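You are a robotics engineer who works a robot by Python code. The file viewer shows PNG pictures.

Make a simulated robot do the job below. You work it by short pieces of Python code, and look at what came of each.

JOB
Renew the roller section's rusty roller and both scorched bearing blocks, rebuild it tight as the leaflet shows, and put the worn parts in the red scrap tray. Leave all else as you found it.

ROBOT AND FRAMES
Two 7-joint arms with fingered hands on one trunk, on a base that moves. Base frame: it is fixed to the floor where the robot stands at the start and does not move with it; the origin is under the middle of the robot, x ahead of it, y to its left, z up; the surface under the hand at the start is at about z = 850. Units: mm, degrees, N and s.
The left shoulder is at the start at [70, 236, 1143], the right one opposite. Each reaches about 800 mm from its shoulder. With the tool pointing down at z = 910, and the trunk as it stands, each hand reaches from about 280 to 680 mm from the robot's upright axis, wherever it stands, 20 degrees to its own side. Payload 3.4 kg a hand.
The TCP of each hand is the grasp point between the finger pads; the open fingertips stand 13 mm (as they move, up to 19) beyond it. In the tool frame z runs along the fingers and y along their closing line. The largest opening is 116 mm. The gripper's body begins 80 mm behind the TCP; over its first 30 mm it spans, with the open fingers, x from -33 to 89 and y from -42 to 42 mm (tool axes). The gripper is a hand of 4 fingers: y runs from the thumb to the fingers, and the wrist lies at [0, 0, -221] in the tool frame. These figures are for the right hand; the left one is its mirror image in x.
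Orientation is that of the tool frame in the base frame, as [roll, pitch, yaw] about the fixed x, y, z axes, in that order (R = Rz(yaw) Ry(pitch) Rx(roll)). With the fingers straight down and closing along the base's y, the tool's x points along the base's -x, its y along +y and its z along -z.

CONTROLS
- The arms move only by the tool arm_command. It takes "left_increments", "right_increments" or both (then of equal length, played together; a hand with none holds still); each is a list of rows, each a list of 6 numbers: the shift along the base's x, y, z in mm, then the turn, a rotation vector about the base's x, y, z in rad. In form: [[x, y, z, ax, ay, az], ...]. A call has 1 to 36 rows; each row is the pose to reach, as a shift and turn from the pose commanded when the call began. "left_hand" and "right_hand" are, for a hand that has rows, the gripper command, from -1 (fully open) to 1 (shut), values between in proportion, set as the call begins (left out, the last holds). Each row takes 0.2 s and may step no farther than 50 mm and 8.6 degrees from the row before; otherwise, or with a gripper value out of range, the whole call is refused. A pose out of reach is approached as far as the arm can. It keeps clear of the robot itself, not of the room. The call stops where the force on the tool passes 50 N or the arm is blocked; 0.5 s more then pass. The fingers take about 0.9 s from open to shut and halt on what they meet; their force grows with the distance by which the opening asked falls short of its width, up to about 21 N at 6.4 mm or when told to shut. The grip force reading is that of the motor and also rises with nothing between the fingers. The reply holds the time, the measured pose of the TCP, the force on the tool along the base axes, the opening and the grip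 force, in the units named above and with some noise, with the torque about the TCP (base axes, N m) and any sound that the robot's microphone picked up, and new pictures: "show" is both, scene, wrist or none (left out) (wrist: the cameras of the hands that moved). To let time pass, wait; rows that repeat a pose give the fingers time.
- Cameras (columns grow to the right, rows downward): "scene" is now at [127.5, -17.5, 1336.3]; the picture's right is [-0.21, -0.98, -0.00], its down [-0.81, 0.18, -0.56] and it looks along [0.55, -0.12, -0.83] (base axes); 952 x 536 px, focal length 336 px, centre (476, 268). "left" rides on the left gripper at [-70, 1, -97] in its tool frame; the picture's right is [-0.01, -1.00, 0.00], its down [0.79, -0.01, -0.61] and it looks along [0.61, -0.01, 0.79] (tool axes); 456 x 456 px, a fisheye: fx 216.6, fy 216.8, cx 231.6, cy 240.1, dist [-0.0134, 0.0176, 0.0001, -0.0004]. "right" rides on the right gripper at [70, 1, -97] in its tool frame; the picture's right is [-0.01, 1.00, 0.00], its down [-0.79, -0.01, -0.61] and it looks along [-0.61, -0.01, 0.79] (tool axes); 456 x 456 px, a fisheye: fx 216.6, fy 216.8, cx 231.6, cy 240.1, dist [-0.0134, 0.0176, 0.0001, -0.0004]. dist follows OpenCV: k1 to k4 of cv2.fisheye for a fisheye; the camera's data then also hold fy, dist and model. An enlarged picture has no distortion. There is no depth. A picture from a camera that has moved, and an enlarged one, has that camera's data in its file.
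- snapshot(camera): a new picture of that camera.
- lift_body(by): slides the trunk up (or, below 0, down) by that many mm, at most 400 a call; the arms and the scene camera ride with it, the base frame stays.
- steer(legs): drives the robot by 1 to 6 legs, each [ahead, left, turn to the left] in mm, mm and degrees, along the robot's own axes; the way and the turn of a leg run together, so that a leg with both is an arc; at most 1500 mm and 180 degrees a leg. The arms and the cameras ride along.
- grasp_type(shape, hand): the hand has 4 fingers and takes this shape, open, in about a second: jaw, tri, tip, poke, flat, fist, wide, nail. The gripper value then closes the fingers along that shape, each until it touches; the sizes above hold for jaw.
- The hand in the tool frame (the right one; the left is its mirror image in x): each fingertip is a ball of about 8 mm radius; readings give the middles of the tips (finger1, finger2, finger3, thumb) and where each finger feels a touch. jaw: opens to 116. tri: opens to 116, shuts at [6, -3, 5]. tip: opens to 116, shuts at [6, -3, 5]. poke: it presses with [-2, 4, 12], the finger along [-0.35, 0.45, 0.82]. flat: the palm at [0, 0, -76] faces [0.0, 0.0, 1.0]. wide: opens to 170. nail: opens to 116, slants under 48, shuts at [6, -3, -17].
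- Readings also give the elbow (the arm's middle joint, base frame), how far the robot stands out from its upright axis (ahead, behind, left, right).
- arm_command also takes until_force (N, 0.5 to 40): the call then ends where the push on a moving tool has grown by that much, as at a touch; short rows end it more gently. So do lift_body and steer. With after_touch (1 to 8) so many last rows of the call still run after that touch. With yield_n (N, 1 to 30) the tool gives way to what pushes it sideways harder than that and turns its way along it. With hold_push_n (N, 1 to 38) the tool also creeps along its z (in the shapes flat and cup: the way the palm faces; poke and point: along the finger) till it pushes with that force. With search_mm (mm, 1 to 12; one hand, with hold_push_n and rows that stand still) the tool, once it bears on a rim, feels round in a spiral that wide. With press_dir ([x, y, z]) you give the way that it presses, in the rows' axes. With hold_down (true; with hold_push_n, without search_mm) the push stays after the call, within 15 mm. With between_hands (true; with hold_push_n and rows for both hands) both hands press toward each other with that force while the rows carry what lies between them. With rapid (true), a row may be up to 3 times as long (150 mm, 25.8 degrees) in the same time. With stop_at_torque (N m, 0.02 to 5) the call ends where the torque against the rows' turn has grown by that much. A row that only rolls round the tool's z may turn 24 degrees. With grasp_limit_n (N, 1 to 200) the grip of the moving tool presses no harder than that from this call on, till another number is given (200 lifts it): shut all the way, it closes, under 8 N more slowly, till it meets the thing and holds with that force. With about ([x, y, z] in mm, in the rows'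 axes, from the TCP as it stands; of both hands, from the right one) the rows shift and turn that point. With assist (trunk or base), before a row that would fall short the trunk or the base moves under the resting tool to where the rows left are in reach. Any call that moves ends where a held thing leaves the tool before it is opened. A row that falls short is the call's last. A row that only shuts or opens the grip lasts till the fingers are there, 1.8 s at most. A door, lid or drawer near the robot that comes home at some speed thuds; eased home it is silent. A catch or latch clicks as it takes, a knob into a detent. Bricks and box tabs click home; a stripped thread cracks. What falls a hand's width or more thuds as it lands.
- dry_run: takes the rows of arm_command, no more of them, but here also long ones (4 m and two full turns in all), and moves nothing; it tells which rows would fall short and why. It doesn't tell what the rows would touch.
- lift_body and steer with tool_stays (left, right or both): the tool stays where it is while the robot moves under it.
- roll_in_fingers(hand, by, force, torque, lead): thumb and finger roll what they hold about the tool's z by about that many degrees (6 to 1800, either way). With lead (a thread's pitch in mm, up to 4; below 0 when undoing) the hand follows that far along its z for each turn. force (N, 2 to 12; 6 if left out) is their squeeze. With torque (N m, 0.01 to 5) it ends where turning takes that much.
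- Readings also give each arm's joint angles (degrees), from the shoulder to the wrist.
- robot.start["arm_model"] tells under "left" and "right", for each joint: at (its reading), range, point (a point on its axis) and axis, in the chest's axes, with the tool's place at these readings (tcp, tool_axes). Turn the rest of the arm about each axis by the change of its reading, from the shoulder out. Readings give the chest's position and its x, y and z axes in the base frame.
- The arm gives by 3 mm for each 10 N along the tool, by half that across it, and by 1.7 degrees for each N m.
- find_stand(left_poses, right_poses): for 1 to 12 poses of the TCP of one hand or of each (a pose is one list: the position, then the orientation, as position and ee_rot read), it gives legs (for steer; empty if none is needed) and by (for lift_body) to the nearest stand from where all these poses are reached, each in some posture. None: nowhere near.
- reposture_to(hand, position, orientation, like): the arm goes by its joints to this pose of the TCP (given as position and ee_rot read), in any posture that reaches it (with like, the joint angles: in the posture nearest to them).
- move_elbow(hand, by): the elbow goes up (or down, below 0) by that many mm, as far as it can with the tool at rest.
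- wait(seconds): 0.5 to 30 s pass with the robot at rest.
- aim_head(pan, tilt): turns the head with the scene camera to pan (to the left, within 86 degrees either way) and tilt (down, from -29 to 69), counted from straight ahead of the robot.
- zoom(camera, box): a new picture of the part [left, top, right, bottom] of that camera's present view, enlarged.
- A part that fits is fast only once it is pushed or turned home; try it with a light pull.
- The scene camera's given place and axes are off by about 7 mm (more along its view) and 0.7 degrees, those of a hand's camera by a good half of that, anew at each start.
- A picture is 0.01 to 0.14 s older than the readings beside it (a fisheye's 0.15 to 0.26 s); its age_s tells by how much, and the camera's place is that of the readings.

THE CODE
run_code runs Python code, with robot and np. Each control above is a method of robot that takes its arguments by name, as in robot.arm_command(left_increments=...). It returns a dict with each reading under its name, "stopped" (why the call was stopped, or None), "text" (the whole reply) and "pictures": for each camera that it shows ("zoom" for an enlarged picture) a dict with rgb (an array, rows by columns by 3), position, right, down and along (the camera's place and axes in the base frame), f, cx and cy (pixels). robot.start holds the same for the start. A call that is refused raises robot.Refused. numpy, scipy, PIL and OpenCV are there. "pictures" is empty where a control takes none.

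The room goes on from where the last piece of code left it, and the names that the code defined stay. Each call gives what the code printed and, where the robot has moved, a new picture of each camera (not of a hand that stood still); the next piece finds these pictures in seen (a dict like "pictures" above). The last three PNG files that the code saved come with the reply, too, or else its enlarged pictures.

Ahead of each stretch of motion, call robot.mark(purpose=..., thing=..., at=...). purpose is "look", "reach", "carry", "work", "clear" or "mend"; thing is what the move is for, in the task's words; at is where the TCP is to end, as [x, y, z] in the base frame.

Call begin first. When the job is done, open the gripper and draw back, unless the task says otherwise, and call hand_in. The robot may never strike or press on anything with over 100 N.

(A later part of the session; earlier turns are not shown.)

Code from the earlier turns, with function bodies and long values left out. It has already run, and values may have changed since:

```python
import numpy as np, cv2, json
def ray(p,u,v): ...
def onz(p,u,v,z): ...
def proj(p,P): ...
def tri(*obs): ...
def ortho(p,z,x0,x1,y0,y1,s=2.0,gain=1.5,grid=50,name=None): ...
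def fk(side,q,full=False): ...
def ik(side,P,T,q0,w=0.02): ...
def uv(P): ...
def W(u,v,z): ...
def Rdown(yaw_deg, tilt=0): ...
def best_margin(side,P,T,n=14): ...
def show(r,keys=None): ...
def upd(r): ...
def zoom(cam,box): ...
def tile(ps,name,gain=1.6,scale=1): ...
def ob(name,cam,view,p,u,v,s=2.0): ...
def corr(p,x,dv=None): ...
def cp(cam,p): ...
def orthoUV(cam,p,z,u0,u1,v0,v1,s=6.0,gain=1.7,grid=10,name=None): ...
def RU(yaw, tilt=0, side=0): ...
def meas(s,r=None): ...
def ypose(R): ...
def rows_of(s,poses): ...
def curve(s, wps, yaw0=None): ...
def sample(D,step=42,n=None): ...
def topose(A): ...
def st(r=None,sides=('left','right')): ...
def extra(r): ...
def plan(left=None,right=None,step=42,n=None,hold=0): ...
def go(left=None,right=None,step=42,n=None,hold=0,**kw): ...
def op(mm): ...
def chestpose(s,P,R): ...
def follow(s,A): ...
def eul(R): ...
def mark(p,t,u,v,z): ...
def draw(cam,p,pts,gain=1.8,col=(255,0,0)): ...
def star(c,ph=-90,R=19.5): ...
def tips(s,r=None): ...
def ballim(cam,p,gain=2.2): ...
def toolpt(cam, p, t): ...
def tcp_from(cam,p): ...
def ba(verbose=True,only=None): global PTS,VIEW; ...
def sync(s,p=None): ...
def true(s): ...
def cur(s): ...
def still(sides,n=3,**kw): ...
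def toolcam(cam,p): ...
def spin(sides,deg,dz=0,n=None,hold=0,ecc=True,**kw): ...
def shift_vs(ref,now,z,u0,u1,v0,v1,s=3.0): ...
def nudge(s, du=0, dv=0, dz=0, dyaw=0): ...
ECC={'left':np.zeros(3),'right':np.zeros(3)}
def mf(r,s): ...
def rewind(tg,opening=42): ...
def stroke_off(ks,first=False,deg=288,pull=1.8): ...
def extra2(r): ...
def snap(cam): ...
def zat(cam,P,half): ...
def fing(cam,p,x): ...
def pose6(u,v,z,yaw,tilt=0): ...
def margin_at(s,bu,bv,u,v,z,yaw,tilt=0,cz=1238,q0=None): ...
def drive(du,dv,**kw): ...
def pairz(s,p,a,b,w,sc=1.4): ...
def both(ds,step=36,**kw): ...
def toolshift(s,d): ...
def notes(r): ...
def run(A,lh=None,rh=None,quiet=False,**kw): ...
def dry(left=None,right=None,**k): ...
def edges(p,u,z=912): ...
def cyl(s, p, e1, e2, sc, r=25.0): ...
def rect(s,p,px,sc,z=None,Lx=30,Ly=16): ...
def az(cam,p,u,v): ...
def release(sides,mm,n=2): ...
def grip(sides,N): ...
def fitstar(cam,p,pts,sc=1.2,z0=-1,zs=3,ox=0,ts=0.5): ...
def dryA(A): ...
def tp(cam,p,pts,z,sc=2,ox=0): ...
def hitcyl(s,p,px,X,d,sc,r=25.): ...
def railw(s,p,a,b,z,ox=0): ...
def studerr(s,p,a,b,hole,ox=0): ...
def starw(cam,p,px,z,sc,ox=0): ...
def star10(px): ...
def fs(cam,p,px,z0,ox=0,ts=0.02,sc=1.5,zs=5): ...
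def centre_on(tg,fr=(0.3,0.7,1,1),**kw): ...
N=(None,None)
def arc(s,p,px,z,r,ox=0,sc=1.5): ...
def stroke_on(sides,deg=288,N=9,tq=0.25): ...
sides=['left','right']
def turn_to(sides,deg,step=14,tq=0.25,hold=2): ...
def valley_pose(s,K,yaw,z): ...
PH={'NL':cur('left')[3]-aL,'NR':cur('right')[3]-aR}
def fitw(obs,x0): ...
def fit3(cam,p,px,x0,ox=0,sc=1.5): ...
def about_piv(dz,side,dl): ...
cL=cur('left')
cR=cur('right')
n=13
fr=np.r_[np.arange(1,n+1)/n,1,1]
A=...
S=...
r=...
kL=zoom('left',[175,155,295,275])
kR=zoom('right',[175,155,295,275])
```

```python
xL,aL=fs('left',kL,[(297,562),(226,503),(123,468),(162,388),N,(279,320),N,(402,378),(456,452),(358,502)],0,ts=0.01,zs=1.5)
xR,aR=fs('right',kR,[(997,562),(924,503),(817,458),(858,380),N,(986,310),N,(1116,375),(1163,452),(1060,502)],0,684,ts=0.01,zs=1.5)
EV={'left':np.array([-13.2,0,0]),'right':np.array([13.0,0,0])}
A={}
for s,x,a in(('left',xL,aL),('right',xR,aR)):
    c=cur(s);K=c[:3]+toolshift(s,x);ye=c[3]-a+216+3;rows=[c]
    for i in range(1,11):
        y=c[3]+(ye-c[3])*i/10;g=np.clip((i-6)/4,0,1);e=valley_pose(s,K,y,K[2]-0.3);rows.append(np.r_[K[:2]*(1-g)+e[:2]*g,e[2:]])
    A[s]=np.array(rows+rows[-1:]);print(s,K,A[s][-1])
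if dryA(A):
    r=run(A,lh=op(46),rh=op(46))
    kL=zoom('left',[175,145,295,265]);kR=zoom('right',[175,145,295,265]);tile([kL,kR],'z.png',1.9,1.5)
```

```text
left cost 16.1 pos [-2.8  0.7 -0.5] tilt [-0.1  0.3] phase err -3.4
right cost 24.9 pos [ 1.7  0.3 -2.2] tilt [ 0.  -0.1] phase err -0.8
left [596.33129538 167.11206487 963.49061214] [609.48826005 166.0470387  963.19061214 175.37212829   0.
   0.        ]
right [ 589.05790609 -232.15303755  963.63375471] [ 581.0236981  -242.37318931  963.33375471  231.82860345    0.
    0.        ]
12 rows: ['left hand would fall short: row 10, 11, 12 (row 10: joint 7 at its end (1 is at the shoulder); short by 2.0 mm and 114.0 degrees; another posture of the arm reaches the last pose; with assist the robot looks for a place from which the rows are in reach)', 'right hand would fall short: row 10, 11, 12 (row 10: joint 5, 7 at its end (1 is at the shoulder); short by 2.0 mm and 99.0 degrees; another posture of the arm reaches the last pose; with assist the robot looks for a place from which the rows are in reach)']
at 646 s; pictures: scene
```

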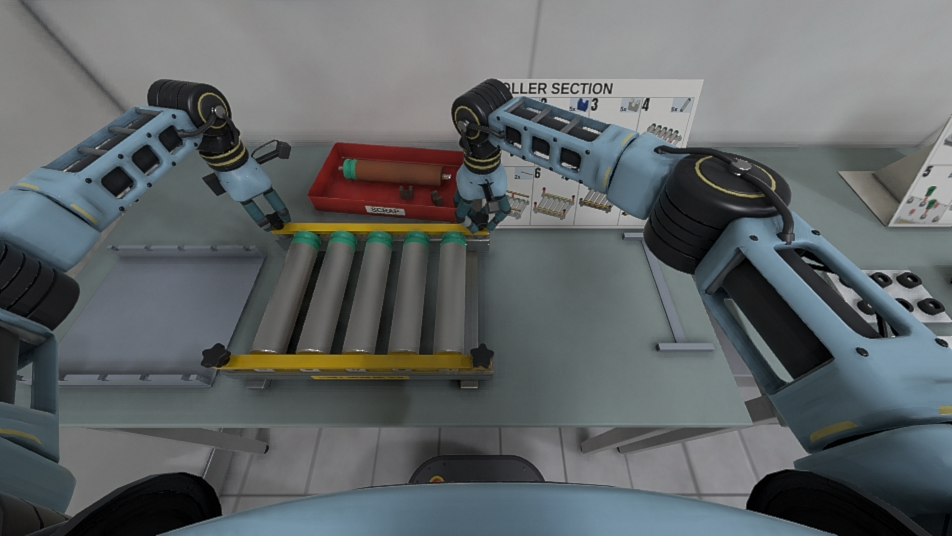

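```python
A={}
for s,x,a in(('left',np.array([-1.8,0.6,0.3]),aL),('right',np.array([1.0,0.3,-1.0]),aR)):
    c=cur(s);K=c[:3]+toolshift(s,x);ye=c[3]-a+144+3;rows=[c]
    for i in range(1,8):
        y=c[3]+(ye-c[3])*i/7;g=np.clip((i-3)/4,0,1);e=valley_pose(s,K,y,K[2]-0.3);rows.append(np.r_[K[:2]*(1-g)+e[:2]*g,e[2:]])
    A[s]=np.array(rows+rows[-1:])
if dryA(A):
    r=run(A,lh=op(46),rh=op(46))
    kL=zoom('left',[175,145,295,265]);kR=zoom('right',[175,145,295,265]);tile([kL,kR],'z.png',1.9,1.5)
```

```text
9 rows: ['every row is in reach']
Traceback (most recent call last):
  File "code220", line 8, in <module>
    r=run(A,lh=op(46),rh=op(46))
  File "code60", line 10, in run
    r=upd(robot.arm_command(**args,**kw))
          ~~~~~~~~~~~~~~~~~^^^^^^^^^^^^^
Refused: row 2 steps farther than a row can; nothing moved
at 646 s; pictures: scene
```

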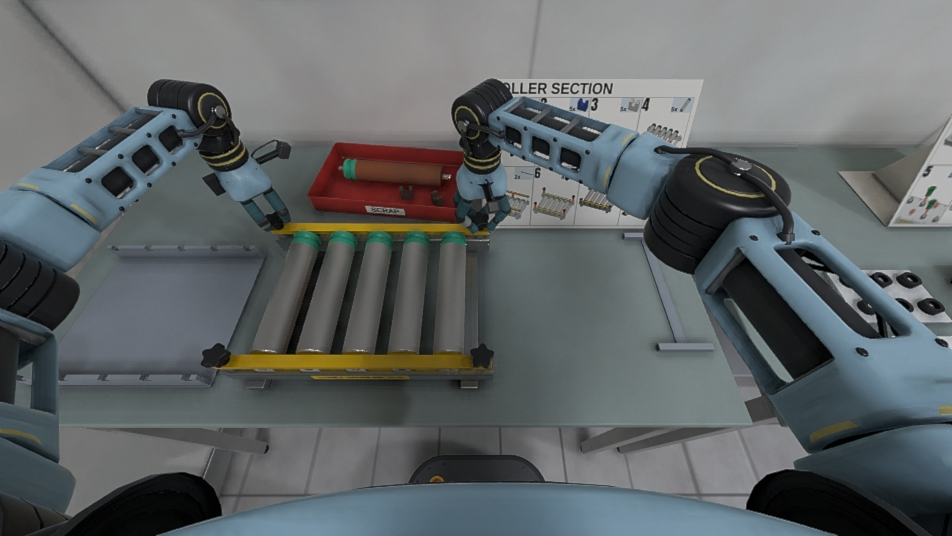

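```python
A={}
for s,x,a in(('left',np.array([-1.8,0.6,0.3]),aL),('right',np.array([1.0,0.3,-1.0]),aR)):
    c=cur(s);K=c[:3]+toolshift(s,x);ye=c[3]-a+144+3;rows=[c]
    for i in range(1,7): rows.append(c+[0,0,0,(ye-16-c[3])*i/6,0,0])
    for y,g in((ye-8,0.5),(ye,1)):
        e=valley_pose(s,K,y,K[2]-0.3);rows.append(np.r_[c[:3]*(1-g)+e[:3]*g,e[3:]])
    A[s]=np.array(rows+rows[-1:])
r=run(A,lh=op(46),rh=op(46))
kL=zoom('left',[175,145,295,265]);kR=zoom('right',[175,145,295,265]);tile([kL,kR],'z.png',1.9,1.5)
```

```text
L uvz [598.2 154.6 962.3] ypr [103.1   0.3  -0.1] err [-0.4 -0.3 -0.1] F [-0.7  0.1  1. ] T [0.02 0.02 0.02] open 46.4 gf 0.1 q [  70   48  -68   64 -104   90   26]
R uvz [ 575.8 -227.7  959.3] ypr [160.1   0.1  -0.6] err [-1.8 -0.2 -2.8] F [-0.1  0.2  0.8] T [ 0.03 -0.04 -0.02] open 46.0 gf 0.0 q [ 84   4 -93  57 -94  84 -17]
at 650 s; pictures: scene, right, left, z.png
```

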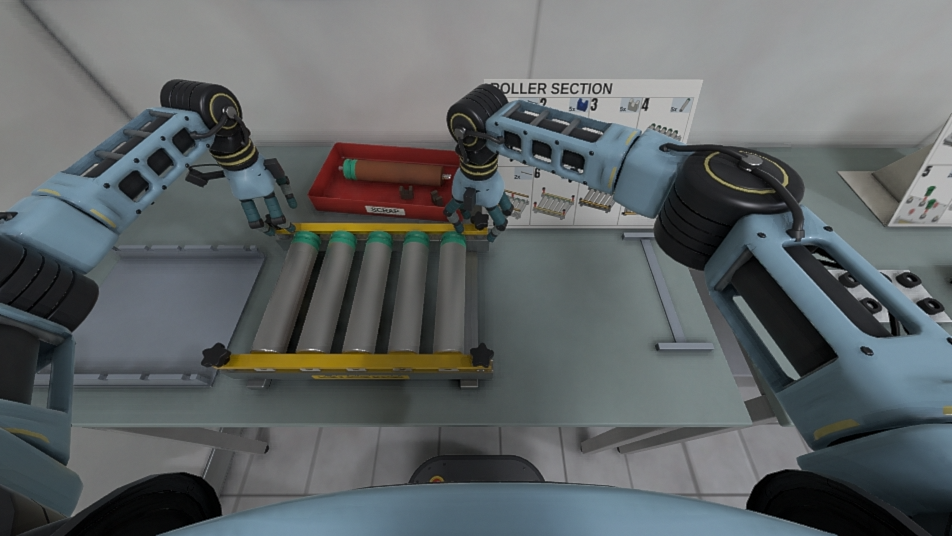

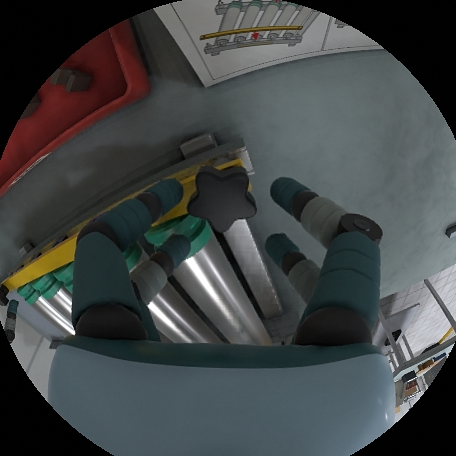

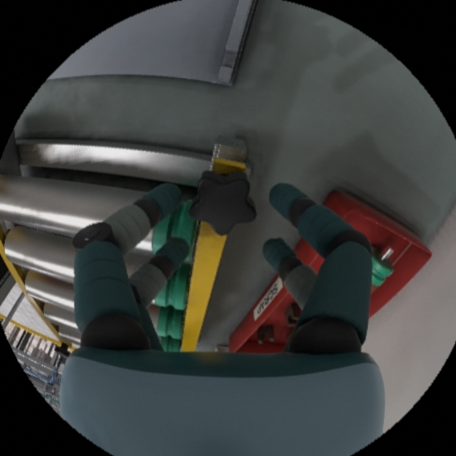

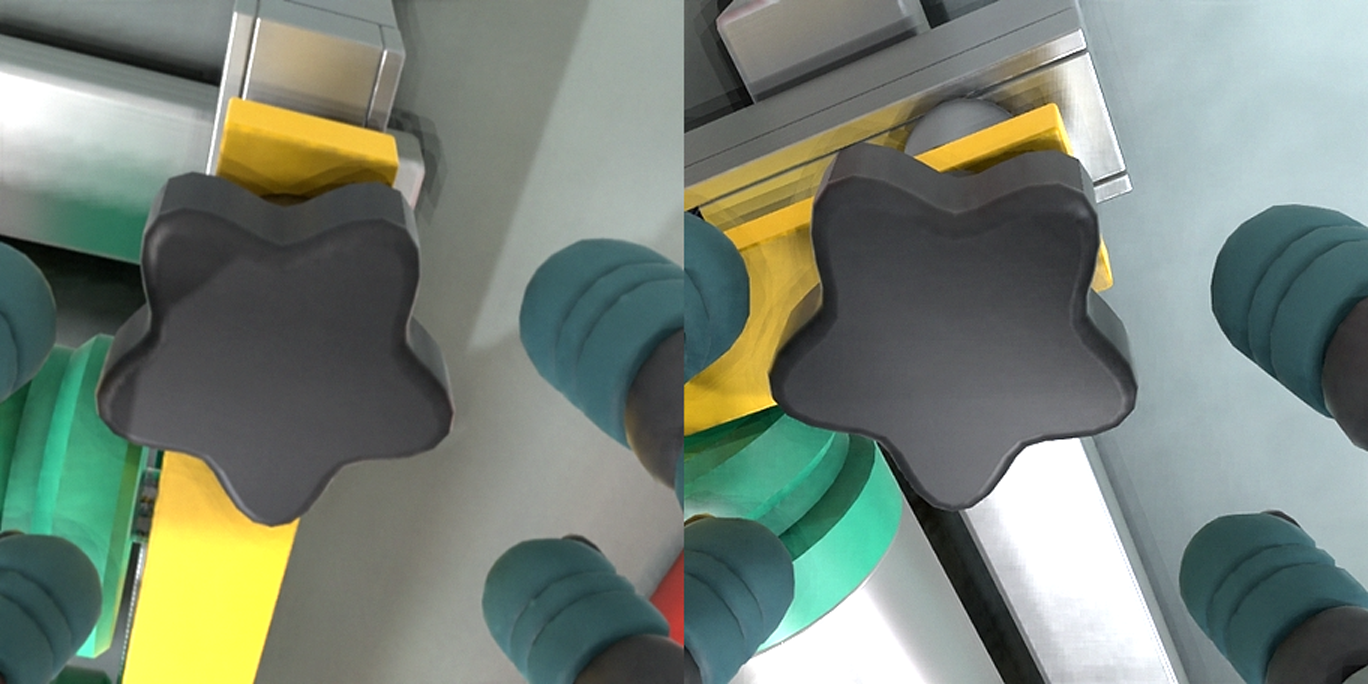

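```python
xL,aL=fs('left',kL,[(274,526),(204,458),(97,408),(148,322),(148,218),(282,245),(411,226),(409,330),(454,422),(340,465)],0,ts=0.01,zs=1.5)
xR,aR=fs('right',kR,[(951,511),(876,438),(770,388),(822,295),(820,186),(957,212),(1086,196),(1088,302),(1137,402),(1022,443)],-1,684,ts=0.01,zs=1.5)
dL=(xL-np.array([-14.5,0,xL[2]]))*0.8;dR_=(xR-np.array([14,0,xR[2]+0.0]))*0.8;dR_[2]=-1
cL=cur('left');cR=cur('right')
r=run({'left':np.array([cL+np.r_[toolshift('left',dL),0,0,0]]*2),'right':np.array([cR+np.r_[toolshift('right',dR_),0,0,0]]*2)},lh=op(38),rh=op(38),quiet=True)
r=grip(sides,18)
if min(r['left_grasp_force'],r['right_grasp_force'])<14: r=still(sides,2,quiet=True)
st(r)
kL=zoom('left',[175,145,295,265]);kR=zoom('right',[175,145,295,265]);tile([kL,kR],'z.png',1.9,1.5)
```

```text
left cost 25.6 pos [-16.5   1.4  -1.7] tilt [-0.2 -0.3] phase err 2.0
right cost 22.4 pos [15.9 -2.8 -1.5] tilt [0.  0.1] phase err 2.8
left gf 7.5 tips [[-19.3, 20.7, 3.4], [19.6, 6.7, 3.8], [19.0, -4.8, 4.4], [-19.0, -19.1, 3.6]] touch [[-13.2, 16.9, 4.1], None, None, [-17.8, -13.9, 3.0]]
right gf 18.3 tips [[19.6, 16.9, 4.3], [-19.5, 6.8, 3.3], [-18.9, -4.5, 4.4], [19.7, -17.6, 2.8]] touch [[17.0, 14.4, 4.1], None, None, [17.5, -12.9, 3.9]]
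L uvz [597.1 156.9 961. ] ypr [103.    0.3  -0.1] err [-0.1  0.6 -1.4] F [ 0.5  2.8 -0.3] T [-0.03  0.02 -0.04] open 15.2 gf 17.4 q [  70   49  -68   65 -104   90   26]
R uvz [ 580.2 -228.5  961. ] ypr [160.1  -0.1  -0.5] err [ 0.4 -2.6 -2.1] F [ 1.1 -2.6 -0.6] T [-0.03  0.05  0.01] open 16.2 gf 17.9 q [ 84   3 -93  55 -94  84 -17]
at 654 s; pictures: scene, right, left, z.png
```

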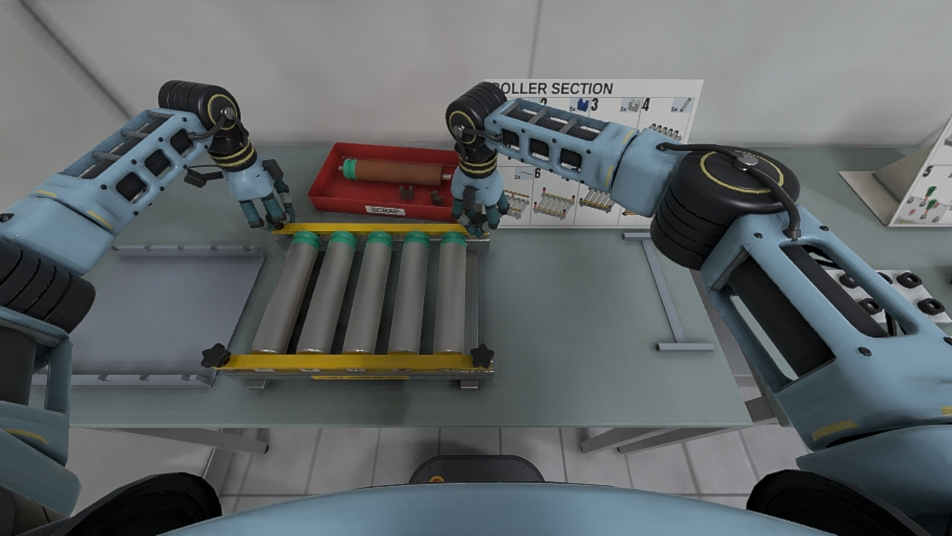

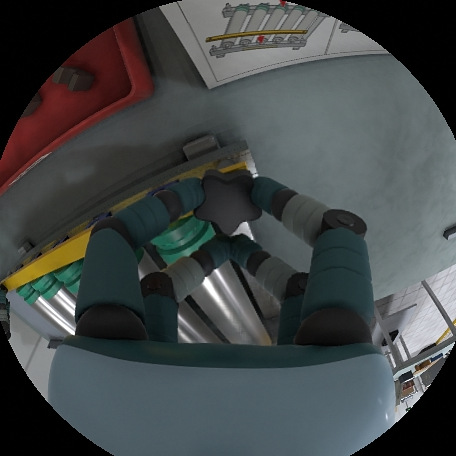

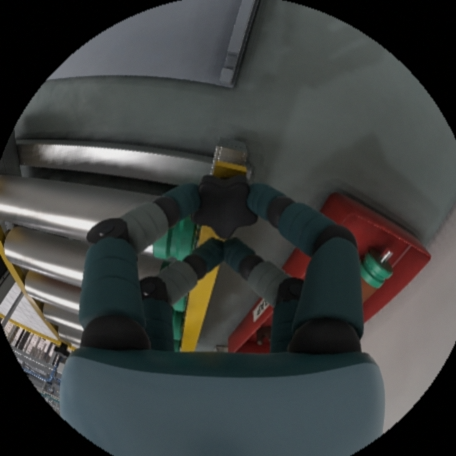

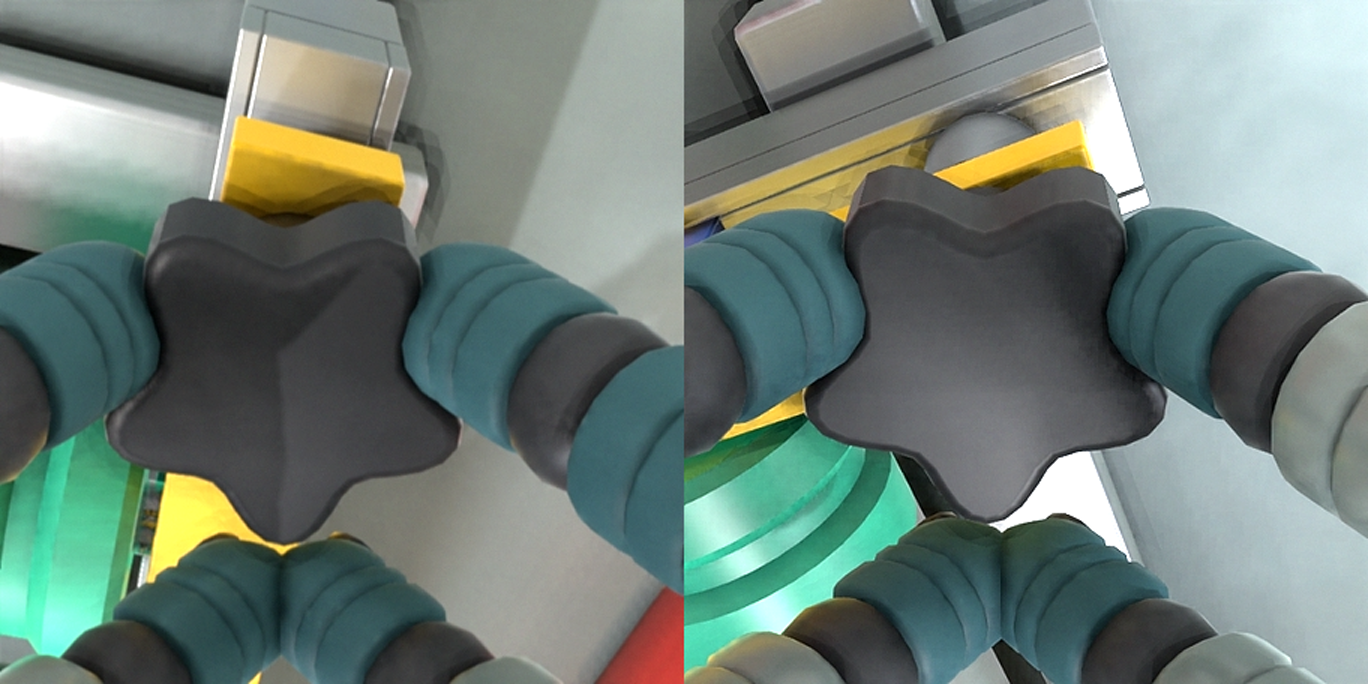

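```python
ECC['left']=np.array([-13.5,0.7,0]);ECC['right']=np.array([14.0,-0.3,0])
PH['FL']=cur('left')[3]-0.3;PH['FR']=cur('right')[3]-0.0
r=turn_to(sides,170,step=6.5,tq=0.5)
kL=zoom('left',[175,145,295,265]);kR=zoom('right',[175,145,295,265]);tile([kL,kR],'z.png',1.9,1.5)
```

```text
STOPPED: stopped in row 22 (left hand): the torque grew by the amount asked; the commanded pose is now the measured one
left turned 129 total 4.36 F [ 0.3 -2.7 -0.1] Tz 0.22 uvz [581.5 174.5 961.2] yaw -25.4 tips [17.8, 5.8, -4.3, -15.9] gf 18.2 J7 -103.0
right turned 129 total 4.36 F [-2.7 -3.   0. ] Tz 0.2 uvz [ 602.1 -225.3  959.8] yaw 30.8 tips [16.8, 6.8, -2.1, -17.3] gf 17.6 J7 103.3
at 661 s; pictures: scene, right, left, z.png
```

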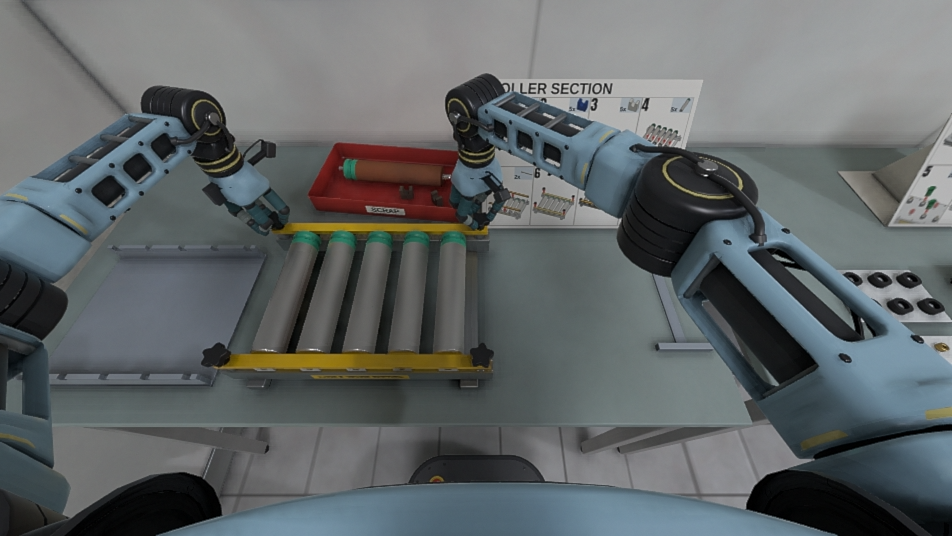

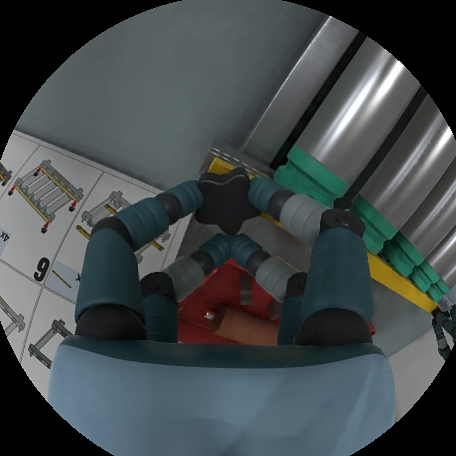

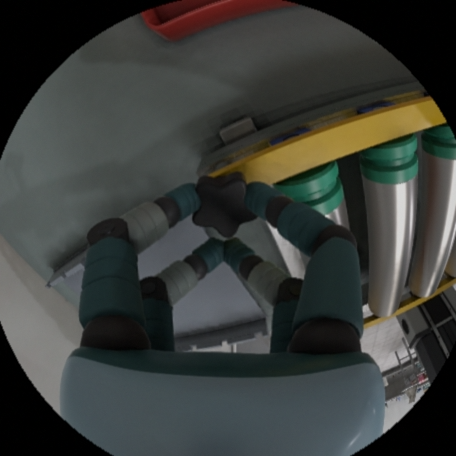

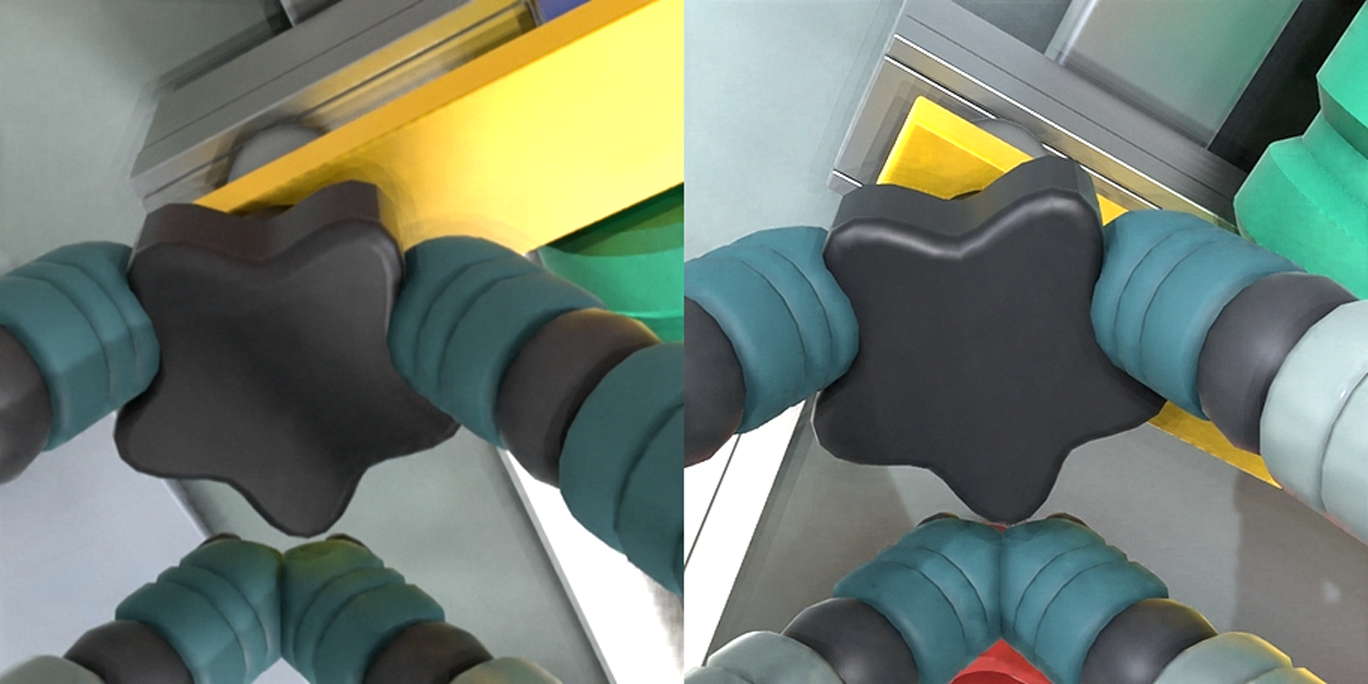

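```python
xL,aL=fs('left',kL,[(312,537),(228,480),(118,455),N,(138,258),(262,263),(386,226),N,(458,428),(368,467)],0,ts=0.01,zs=1.5)
xR,aR=fs('right',kR,[(1012,523),(928,466),(818,440),N,(830,235),(958,240),(1086,200),N,N,(1070,449)],-1,684,ts=0.01,zs=1.5)
print('turned',PH['FL']-(cur('left')[3]-aL),PH['FR']-(cur('right')[3]-aR))
P1={'left':cur('left')[3]-aL,'right':cur('right')[3]-aR}
ECC['left']=np.r_[xL[:2],0];ECC['right']=np.r_[xR[:2],0]
r=turn_to(sides,24,step=4,tq=0.55,hold=1)
kL=zoom('left',[175,145,295,265]);kR=zoom('right',[175,145,295,265]);tile([kL,kR],'z.png',1.9,1.5)
```

```text
left cost 14.0 pos [-13.7   0.9  -0.6] tilt [0.1 0.1] phase err -7.2
right cost 4.9 pos [13.1 -0.  -0.9] tilt [-0.1  0.3] phase err -7.8
turned 121.24490754791324 121.21557504163164
left turned 24 total 4.42 F [ 3.3 -2.6  0.4] Tz 0.62 uvz [585.3 179.8 961.4] yaw -49.4 tips [17.8, 5.8, -4.3, -16.0] gf 18.1 J7 -127.7
right turned 24 total 4.43 F [-3.  -2.6 -0.8] Tz 0.71 uvz [ 603.7 -230.8  960.6] yaw 6.8 tips [17.1, 6.8, -2.1, -18.1] gf 18.3 J7 126.1
at 665 s; pictures: scene, right, left, z.png
```

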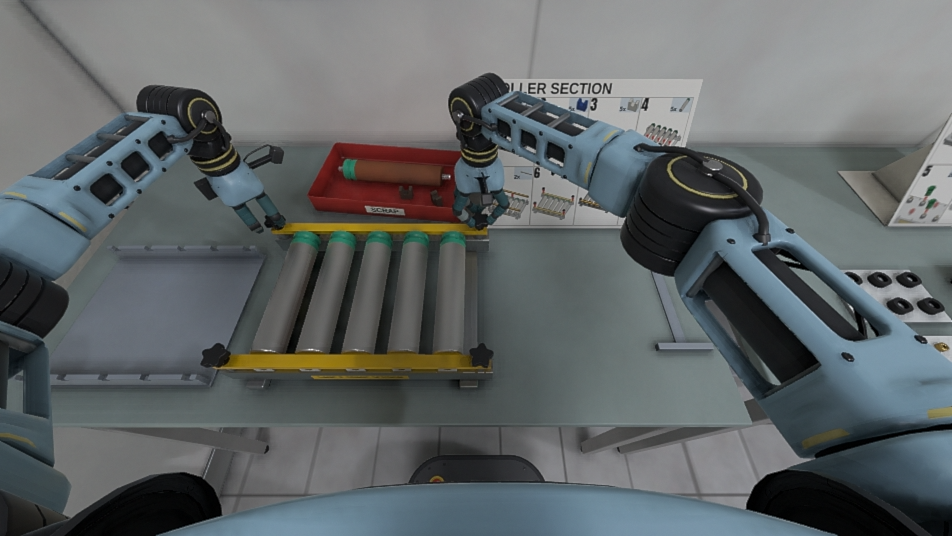

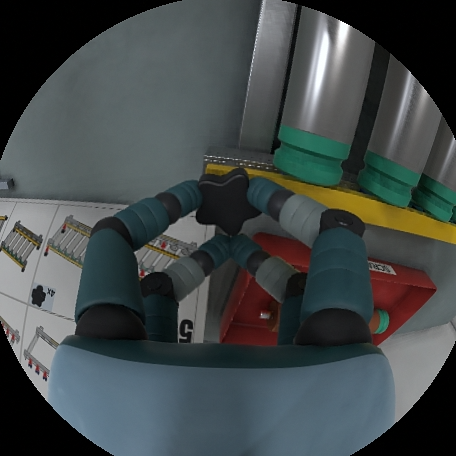

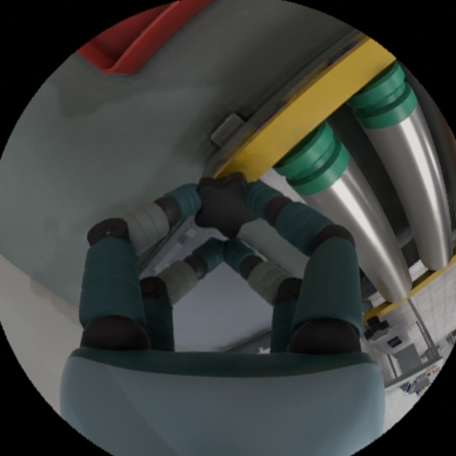

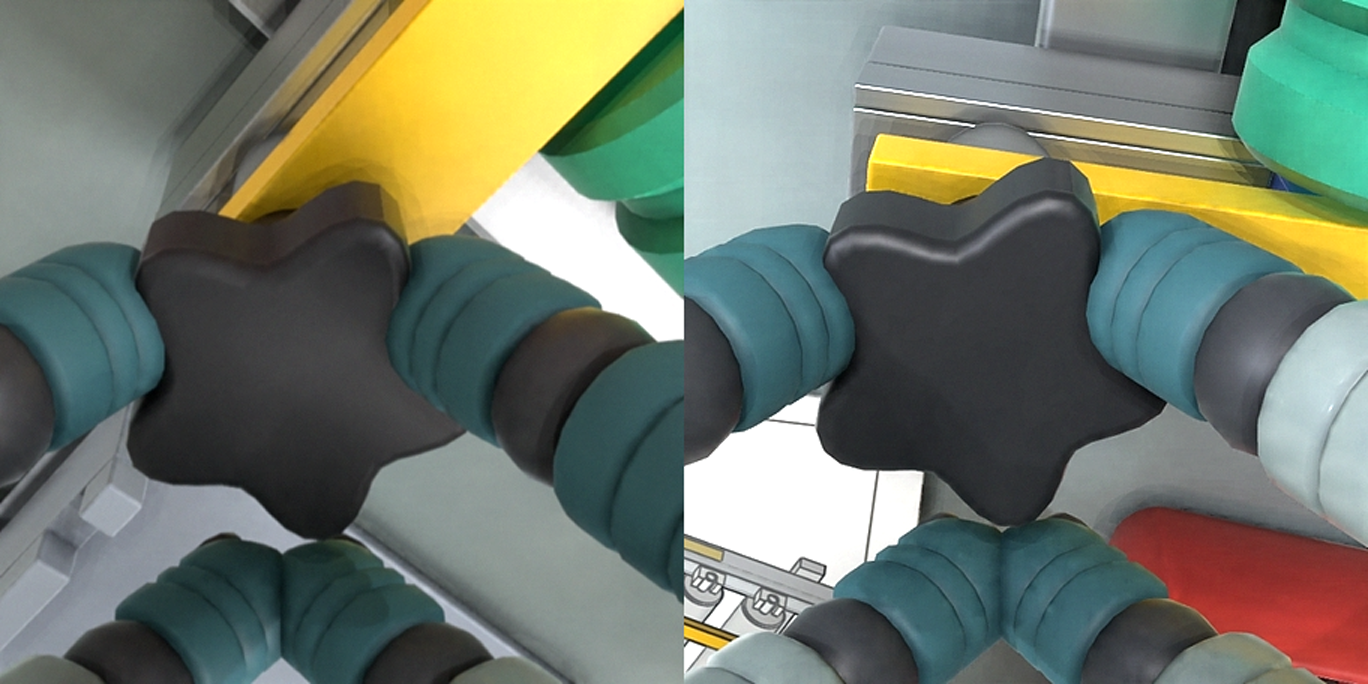

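```python
print(cur('left'), cur('right'))
print(ECC, EV, PH)
```

```text
[584.64844902 179.238733   961.1        -49.3985276   -0.49001215
  -0.09943273] [ 603.91538058 -230.40295907  959.7           6.80191178   -0.82426363
   -0.37496446]
{'left': array([-13.70932886,   0.88097323,   0.        ]), 'right': array([13.05156238, -0.04364786,  0.        ])} {'left': array([-13.2,   0. ,   0. ]), 'right': array([13.,  0.,  0.])} {'NL': np.float64(117.37981622566086), 'NR': np.float64(210.05690085517386), 'FL': np.float64(103.0721282937182), 'FR': np.float64(159.82860344813082)}
at 665 s; pictures: none, as the robot has not moved
```

```python
print(S)
p=snap('scene');tile([p],'a.png',gain=1.2,scale=1.5)
tile([snap('left'),snap('right')],'b.png',gain=1.4,scale=1.5)
st()
```

```text
{'left': {'c': array([593.725, 168.2  ]), 'z': np.float64(962.3634556004318), 'y': 242.0, 't': np.float64(4.424362933045268)}, 'right': {'c': array([ 591.65, -231.25]), 'z': np.float64(960.7623887847259), 'y': 301.0, 't': np.float64(4.425074143515948)}}
L uvz [585.3 179.8 961.4] ypr [-48.5  -0.4  -0.5] err [0.6 0.5 0.3] F [ 3.3 -2.6  0.4] T [0.01 0.01 0.62] open 14.3 gf 18.1 q [  72   53  -73   65 -100   88 -128]
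R uvz [ 603.7 -230.8  960.6] ypr [ 7.9 -0.9 -0.4] err [-0.2 -0.4  0.9] F [-3.  -2.6 -0.8] T [-0.04  0.    0.71] open 16.0 gf 18.3 q [ 83  -3 -91  40 -94  85 126]
at 665 s; pictures: a.png, b.png
```

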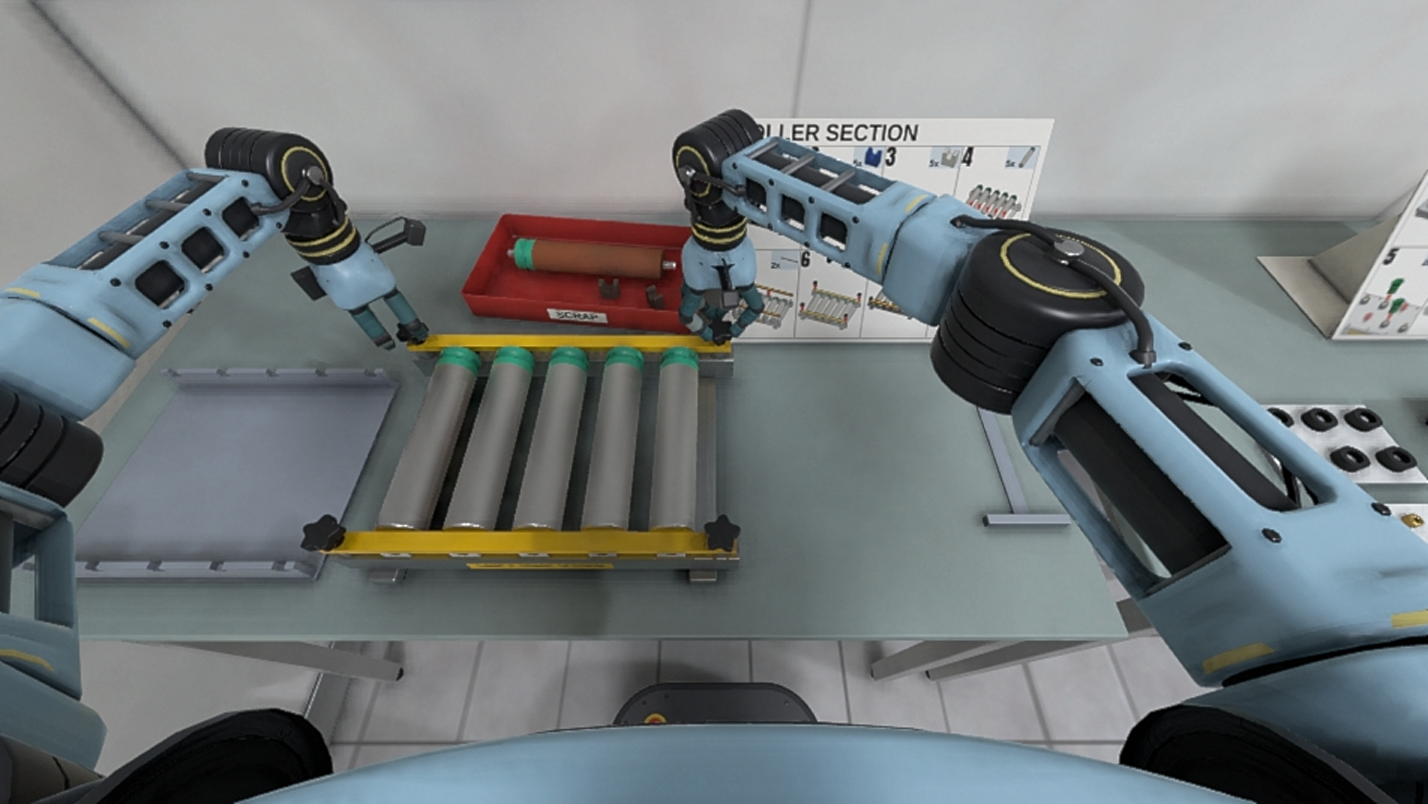

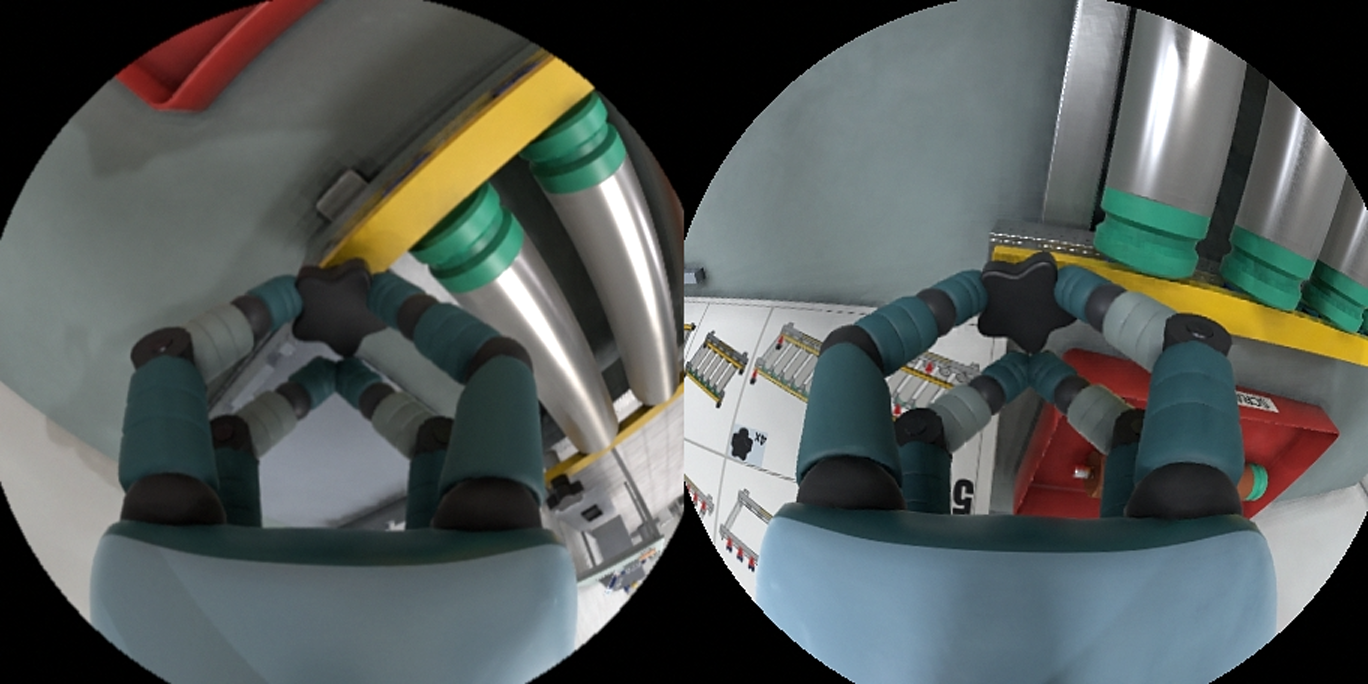

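```python
c=cur('left')
mark('clear','far knobs',c[0],c[1],1000)
sides=['left','right']
r=spin(sides,2.0,0,n=1,hold=2,lh=op(46),rh=op(46))
for s in sides: print(s,r[s+'_opening'],r[s+'_fingertips'],r.get(s+'_touch'))
```

```text
left_mean force [ 0.7 -0.1 -0.2]
   right_mean force [-1.5 -0.5 -0.2]
L uvz [583.3 179.  961.3] ypr [-48.1  -0.4   0. ] err [-1.   0.1  0.2] F [-0.3  0.7 -0.9] T [ 0.03  0.   -0.01] open 48.1 gf 0.0 q [  73   53  -73   65 -101   88 -127]
R uvz [ 605.  -229.3  960.6] ypr [ 8.7 -0.7 -0.6] err [1.1 0.7 0.9] F [-0.2  0.5 -0.8] T [-0.04  0.01  0.  ] open 47.9 gf 0.0 q [ 83  -4 -91  40 -94  85 125]
left 48.1 [[-18.9, 33.4, 4.3], [18.4, 31.4, 4.6], [18.7, -31.0, 5.2], [-19.1, -32.3, 4.9]] None
right 47.9 [[19.4, 33.5, 4.2], [-19.4, 30.8, 4.1], [-19.6, -29.8, 4.4], [19.2, -31.9, 3.9]] None
at 667 s; pictures: scene, right, left
```

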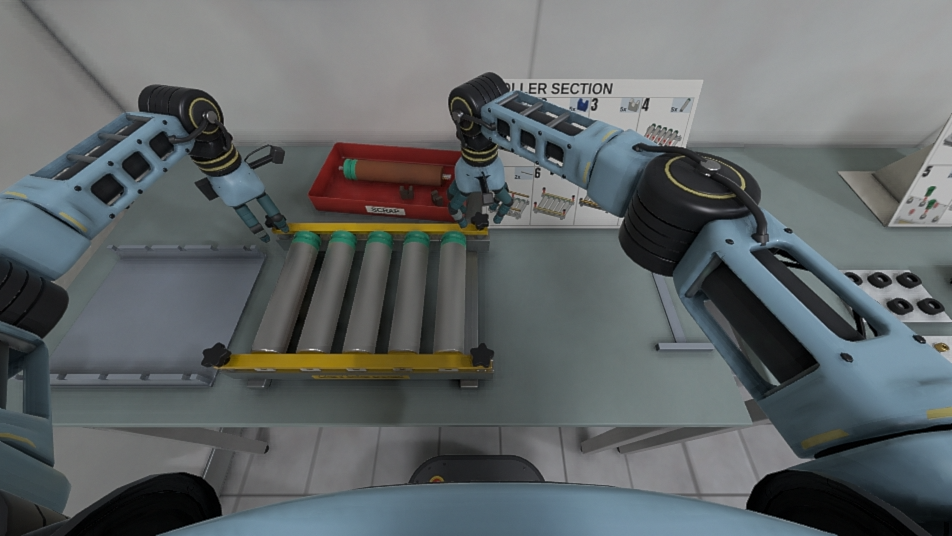

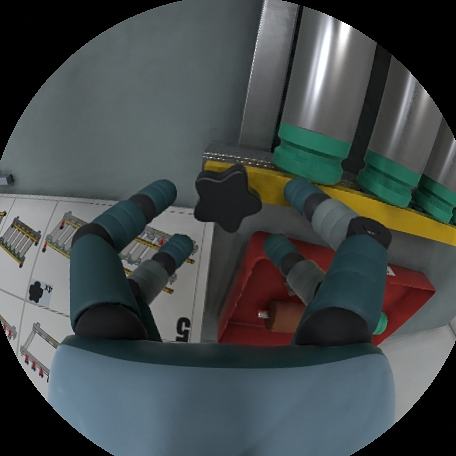

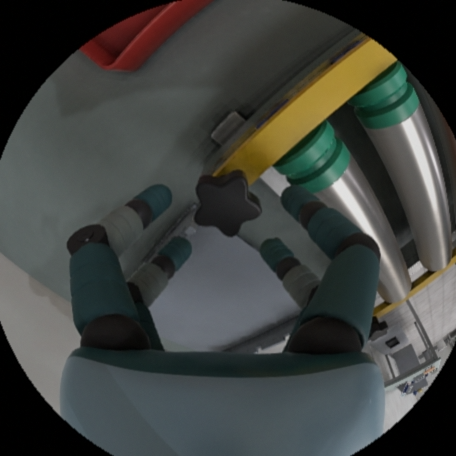

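```python
am=robot.start['arm_model']
for s in sides:
    try: print(s,[j['range'] for j in am[s]['joints']])
    except Exception as e: print(s, am[s] if s=='left' else '')
KNL=np.array([322.5,170]);KNR=np.array([321,-231])
cl,cr=cur('left'),cur('right')
for yl,yr in[(-38,66),(34,138)]:
    pl=valley_pose('left',KNL,yl,985);pr=valley_pose('right',KNR,yr,983)
    L=[np.r_[cl[:2],995,cl[3],0,0],np.r_[(cl[:2]+pl[:2])/2,1012,(cl[3]+yl)/2,0,0],np.r_[pl[:2],1000,yl,0,0],pl]
    Rr=[np.r_[cr[:2],995,cr[3],0,0],np.r_[(cr[:2]+pr[:2])/2,1012,(cr[3]+yr)/2,0,0],np.r_[pr[:2],998,yr,0,0],pr]
    print(yl,yr,pl,pr)
    dry(left=L+[np.r_[pl[:2],961,yl,0,0],valley_pose('left',KNL,yl-35,961)],right=Rr+[np.r_[pr[:2],960,yr,0,0],valley_pose('right',KNR,yr-35,960)])
```

```text
left {'at': [101.69, 10.59, -75.07, 72.66, -83.79, 109.49, -25.35], 'range': [[-66.0, 170.0], [-23.0, 147.0], [-147.0, 147.0], [2.0, 144.0], [-164.0, 164.0], [-115.0, 115.0], [-172.0, 172.0]], 'point': [[67.1, 170.4, 0.1], [67.1, 237.3, 0.0], [146.0, 252.4, 16.5], [333.6, 260.4, 63.4], [398.0, 190.9, 99.1], [481.0, 15.2, 168.6], [481.3, 15.1, 113.6]], 'axis': [[0.0, -1.0, 0.0011], [-0.2051, 0.001, 0.9787], [-0.9621, -0.1841, -0.2014], [0.2446, -0.2543, -0.9357], [-0.4023, 0.8514, -0.3365], [0.9035, 0.4285, 0.0041], [-0.005, 0.0011, 1.0]], 'slides': [False, False, False, False, False, False, False], 'tcp': [482.1, 14.9, -52.8], 'tool_axes': [[-1.0, -0.0003, -0.005], [-0.0003, 1.0, -0.0011], [0.005, -0.0011, -1.0]]}
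right 
-38 66 [312.09825805 178.12673147 985.         -38.           0.
   0.        ] [ 326.28757636 -219.12390905  983.           66.            0.
    0.        ]
15 rows: ['every row is in reach']
34 138 [311.55670404 162.61865367 985.          34.           0.
   0.        ] [ 311.33911727 -222.30130212  983.          138.            0.
    0.        ]
23 rows: ['every row is in reach']
at 667 s; pictures: scene
```

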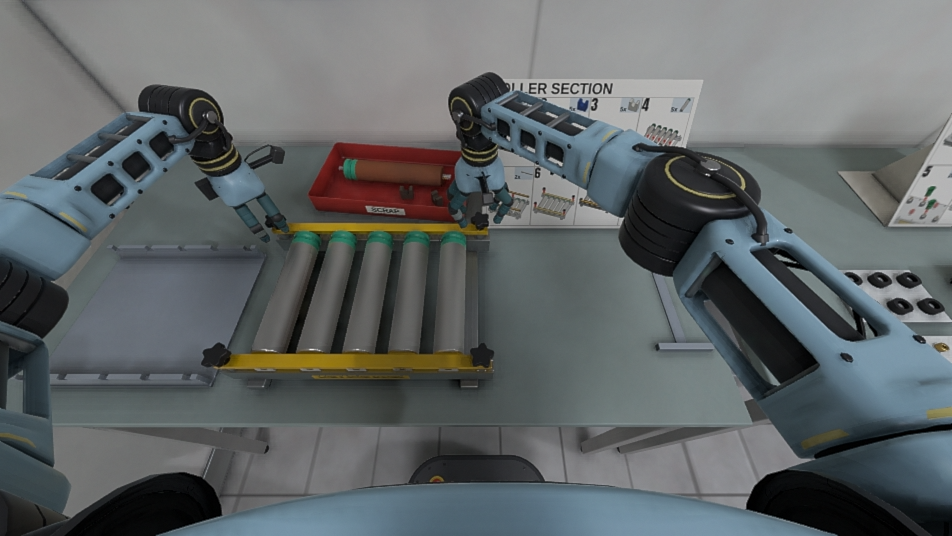

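```python
yl,yr=-38,66
pl=valley_pose('left',KNL,yl,985);pr=valley_pose('right',KNR,yr,983)
L=[np.r_[cl[:2],995,cl[3],0,0],np.r_[(cl[:2]+pl[:2])/2,1012,(cl[3]+yl)/2,0,0],np.r_[pl[:2],1000,yl,0,0],pl]
Rr=[np.r_[cr[:2],995,cr[3],0,0],np.r_[(cr[:2]+pr[:2])/2,1012,(cr[3]+yr)/2,0,0],np.r_[pr[:2],998,yr,0,0],pr]
mark('reach','near knobs',pl[0],pl[1],961)
r=go(left=L,right=Rr,step=36,hold=1)
zl=zoom('left',[175,120,295,240]);zr=zoom('right',[175,120,295,240])
tile([zl,zr],'a.png',gain=1.8,scale=1.5)
```

```text
L uvz [311.5 178.3 985.2] ypr [-38.6   0.3   0.1] err [-0.6  0.2  0.2] F [0.7 0.5 0.4] T [-0.    0.01  0.  ] open 46.2 gf 0.2 q [  63  112  -76  136  -92   75 -104]
R uvz [ 326.2 -218.5  984.1] ypr [65.8  0.2  0.4] err [-0.1  0.6  1.1] F [0.4 0.2 0.5] T [ 0.01  0.02 -0.03] open 46.9 gf 0.0 q [ 84  19 -93 121 -98  88 127]
at 670 s; pictures: scene, right, left, a.png
```

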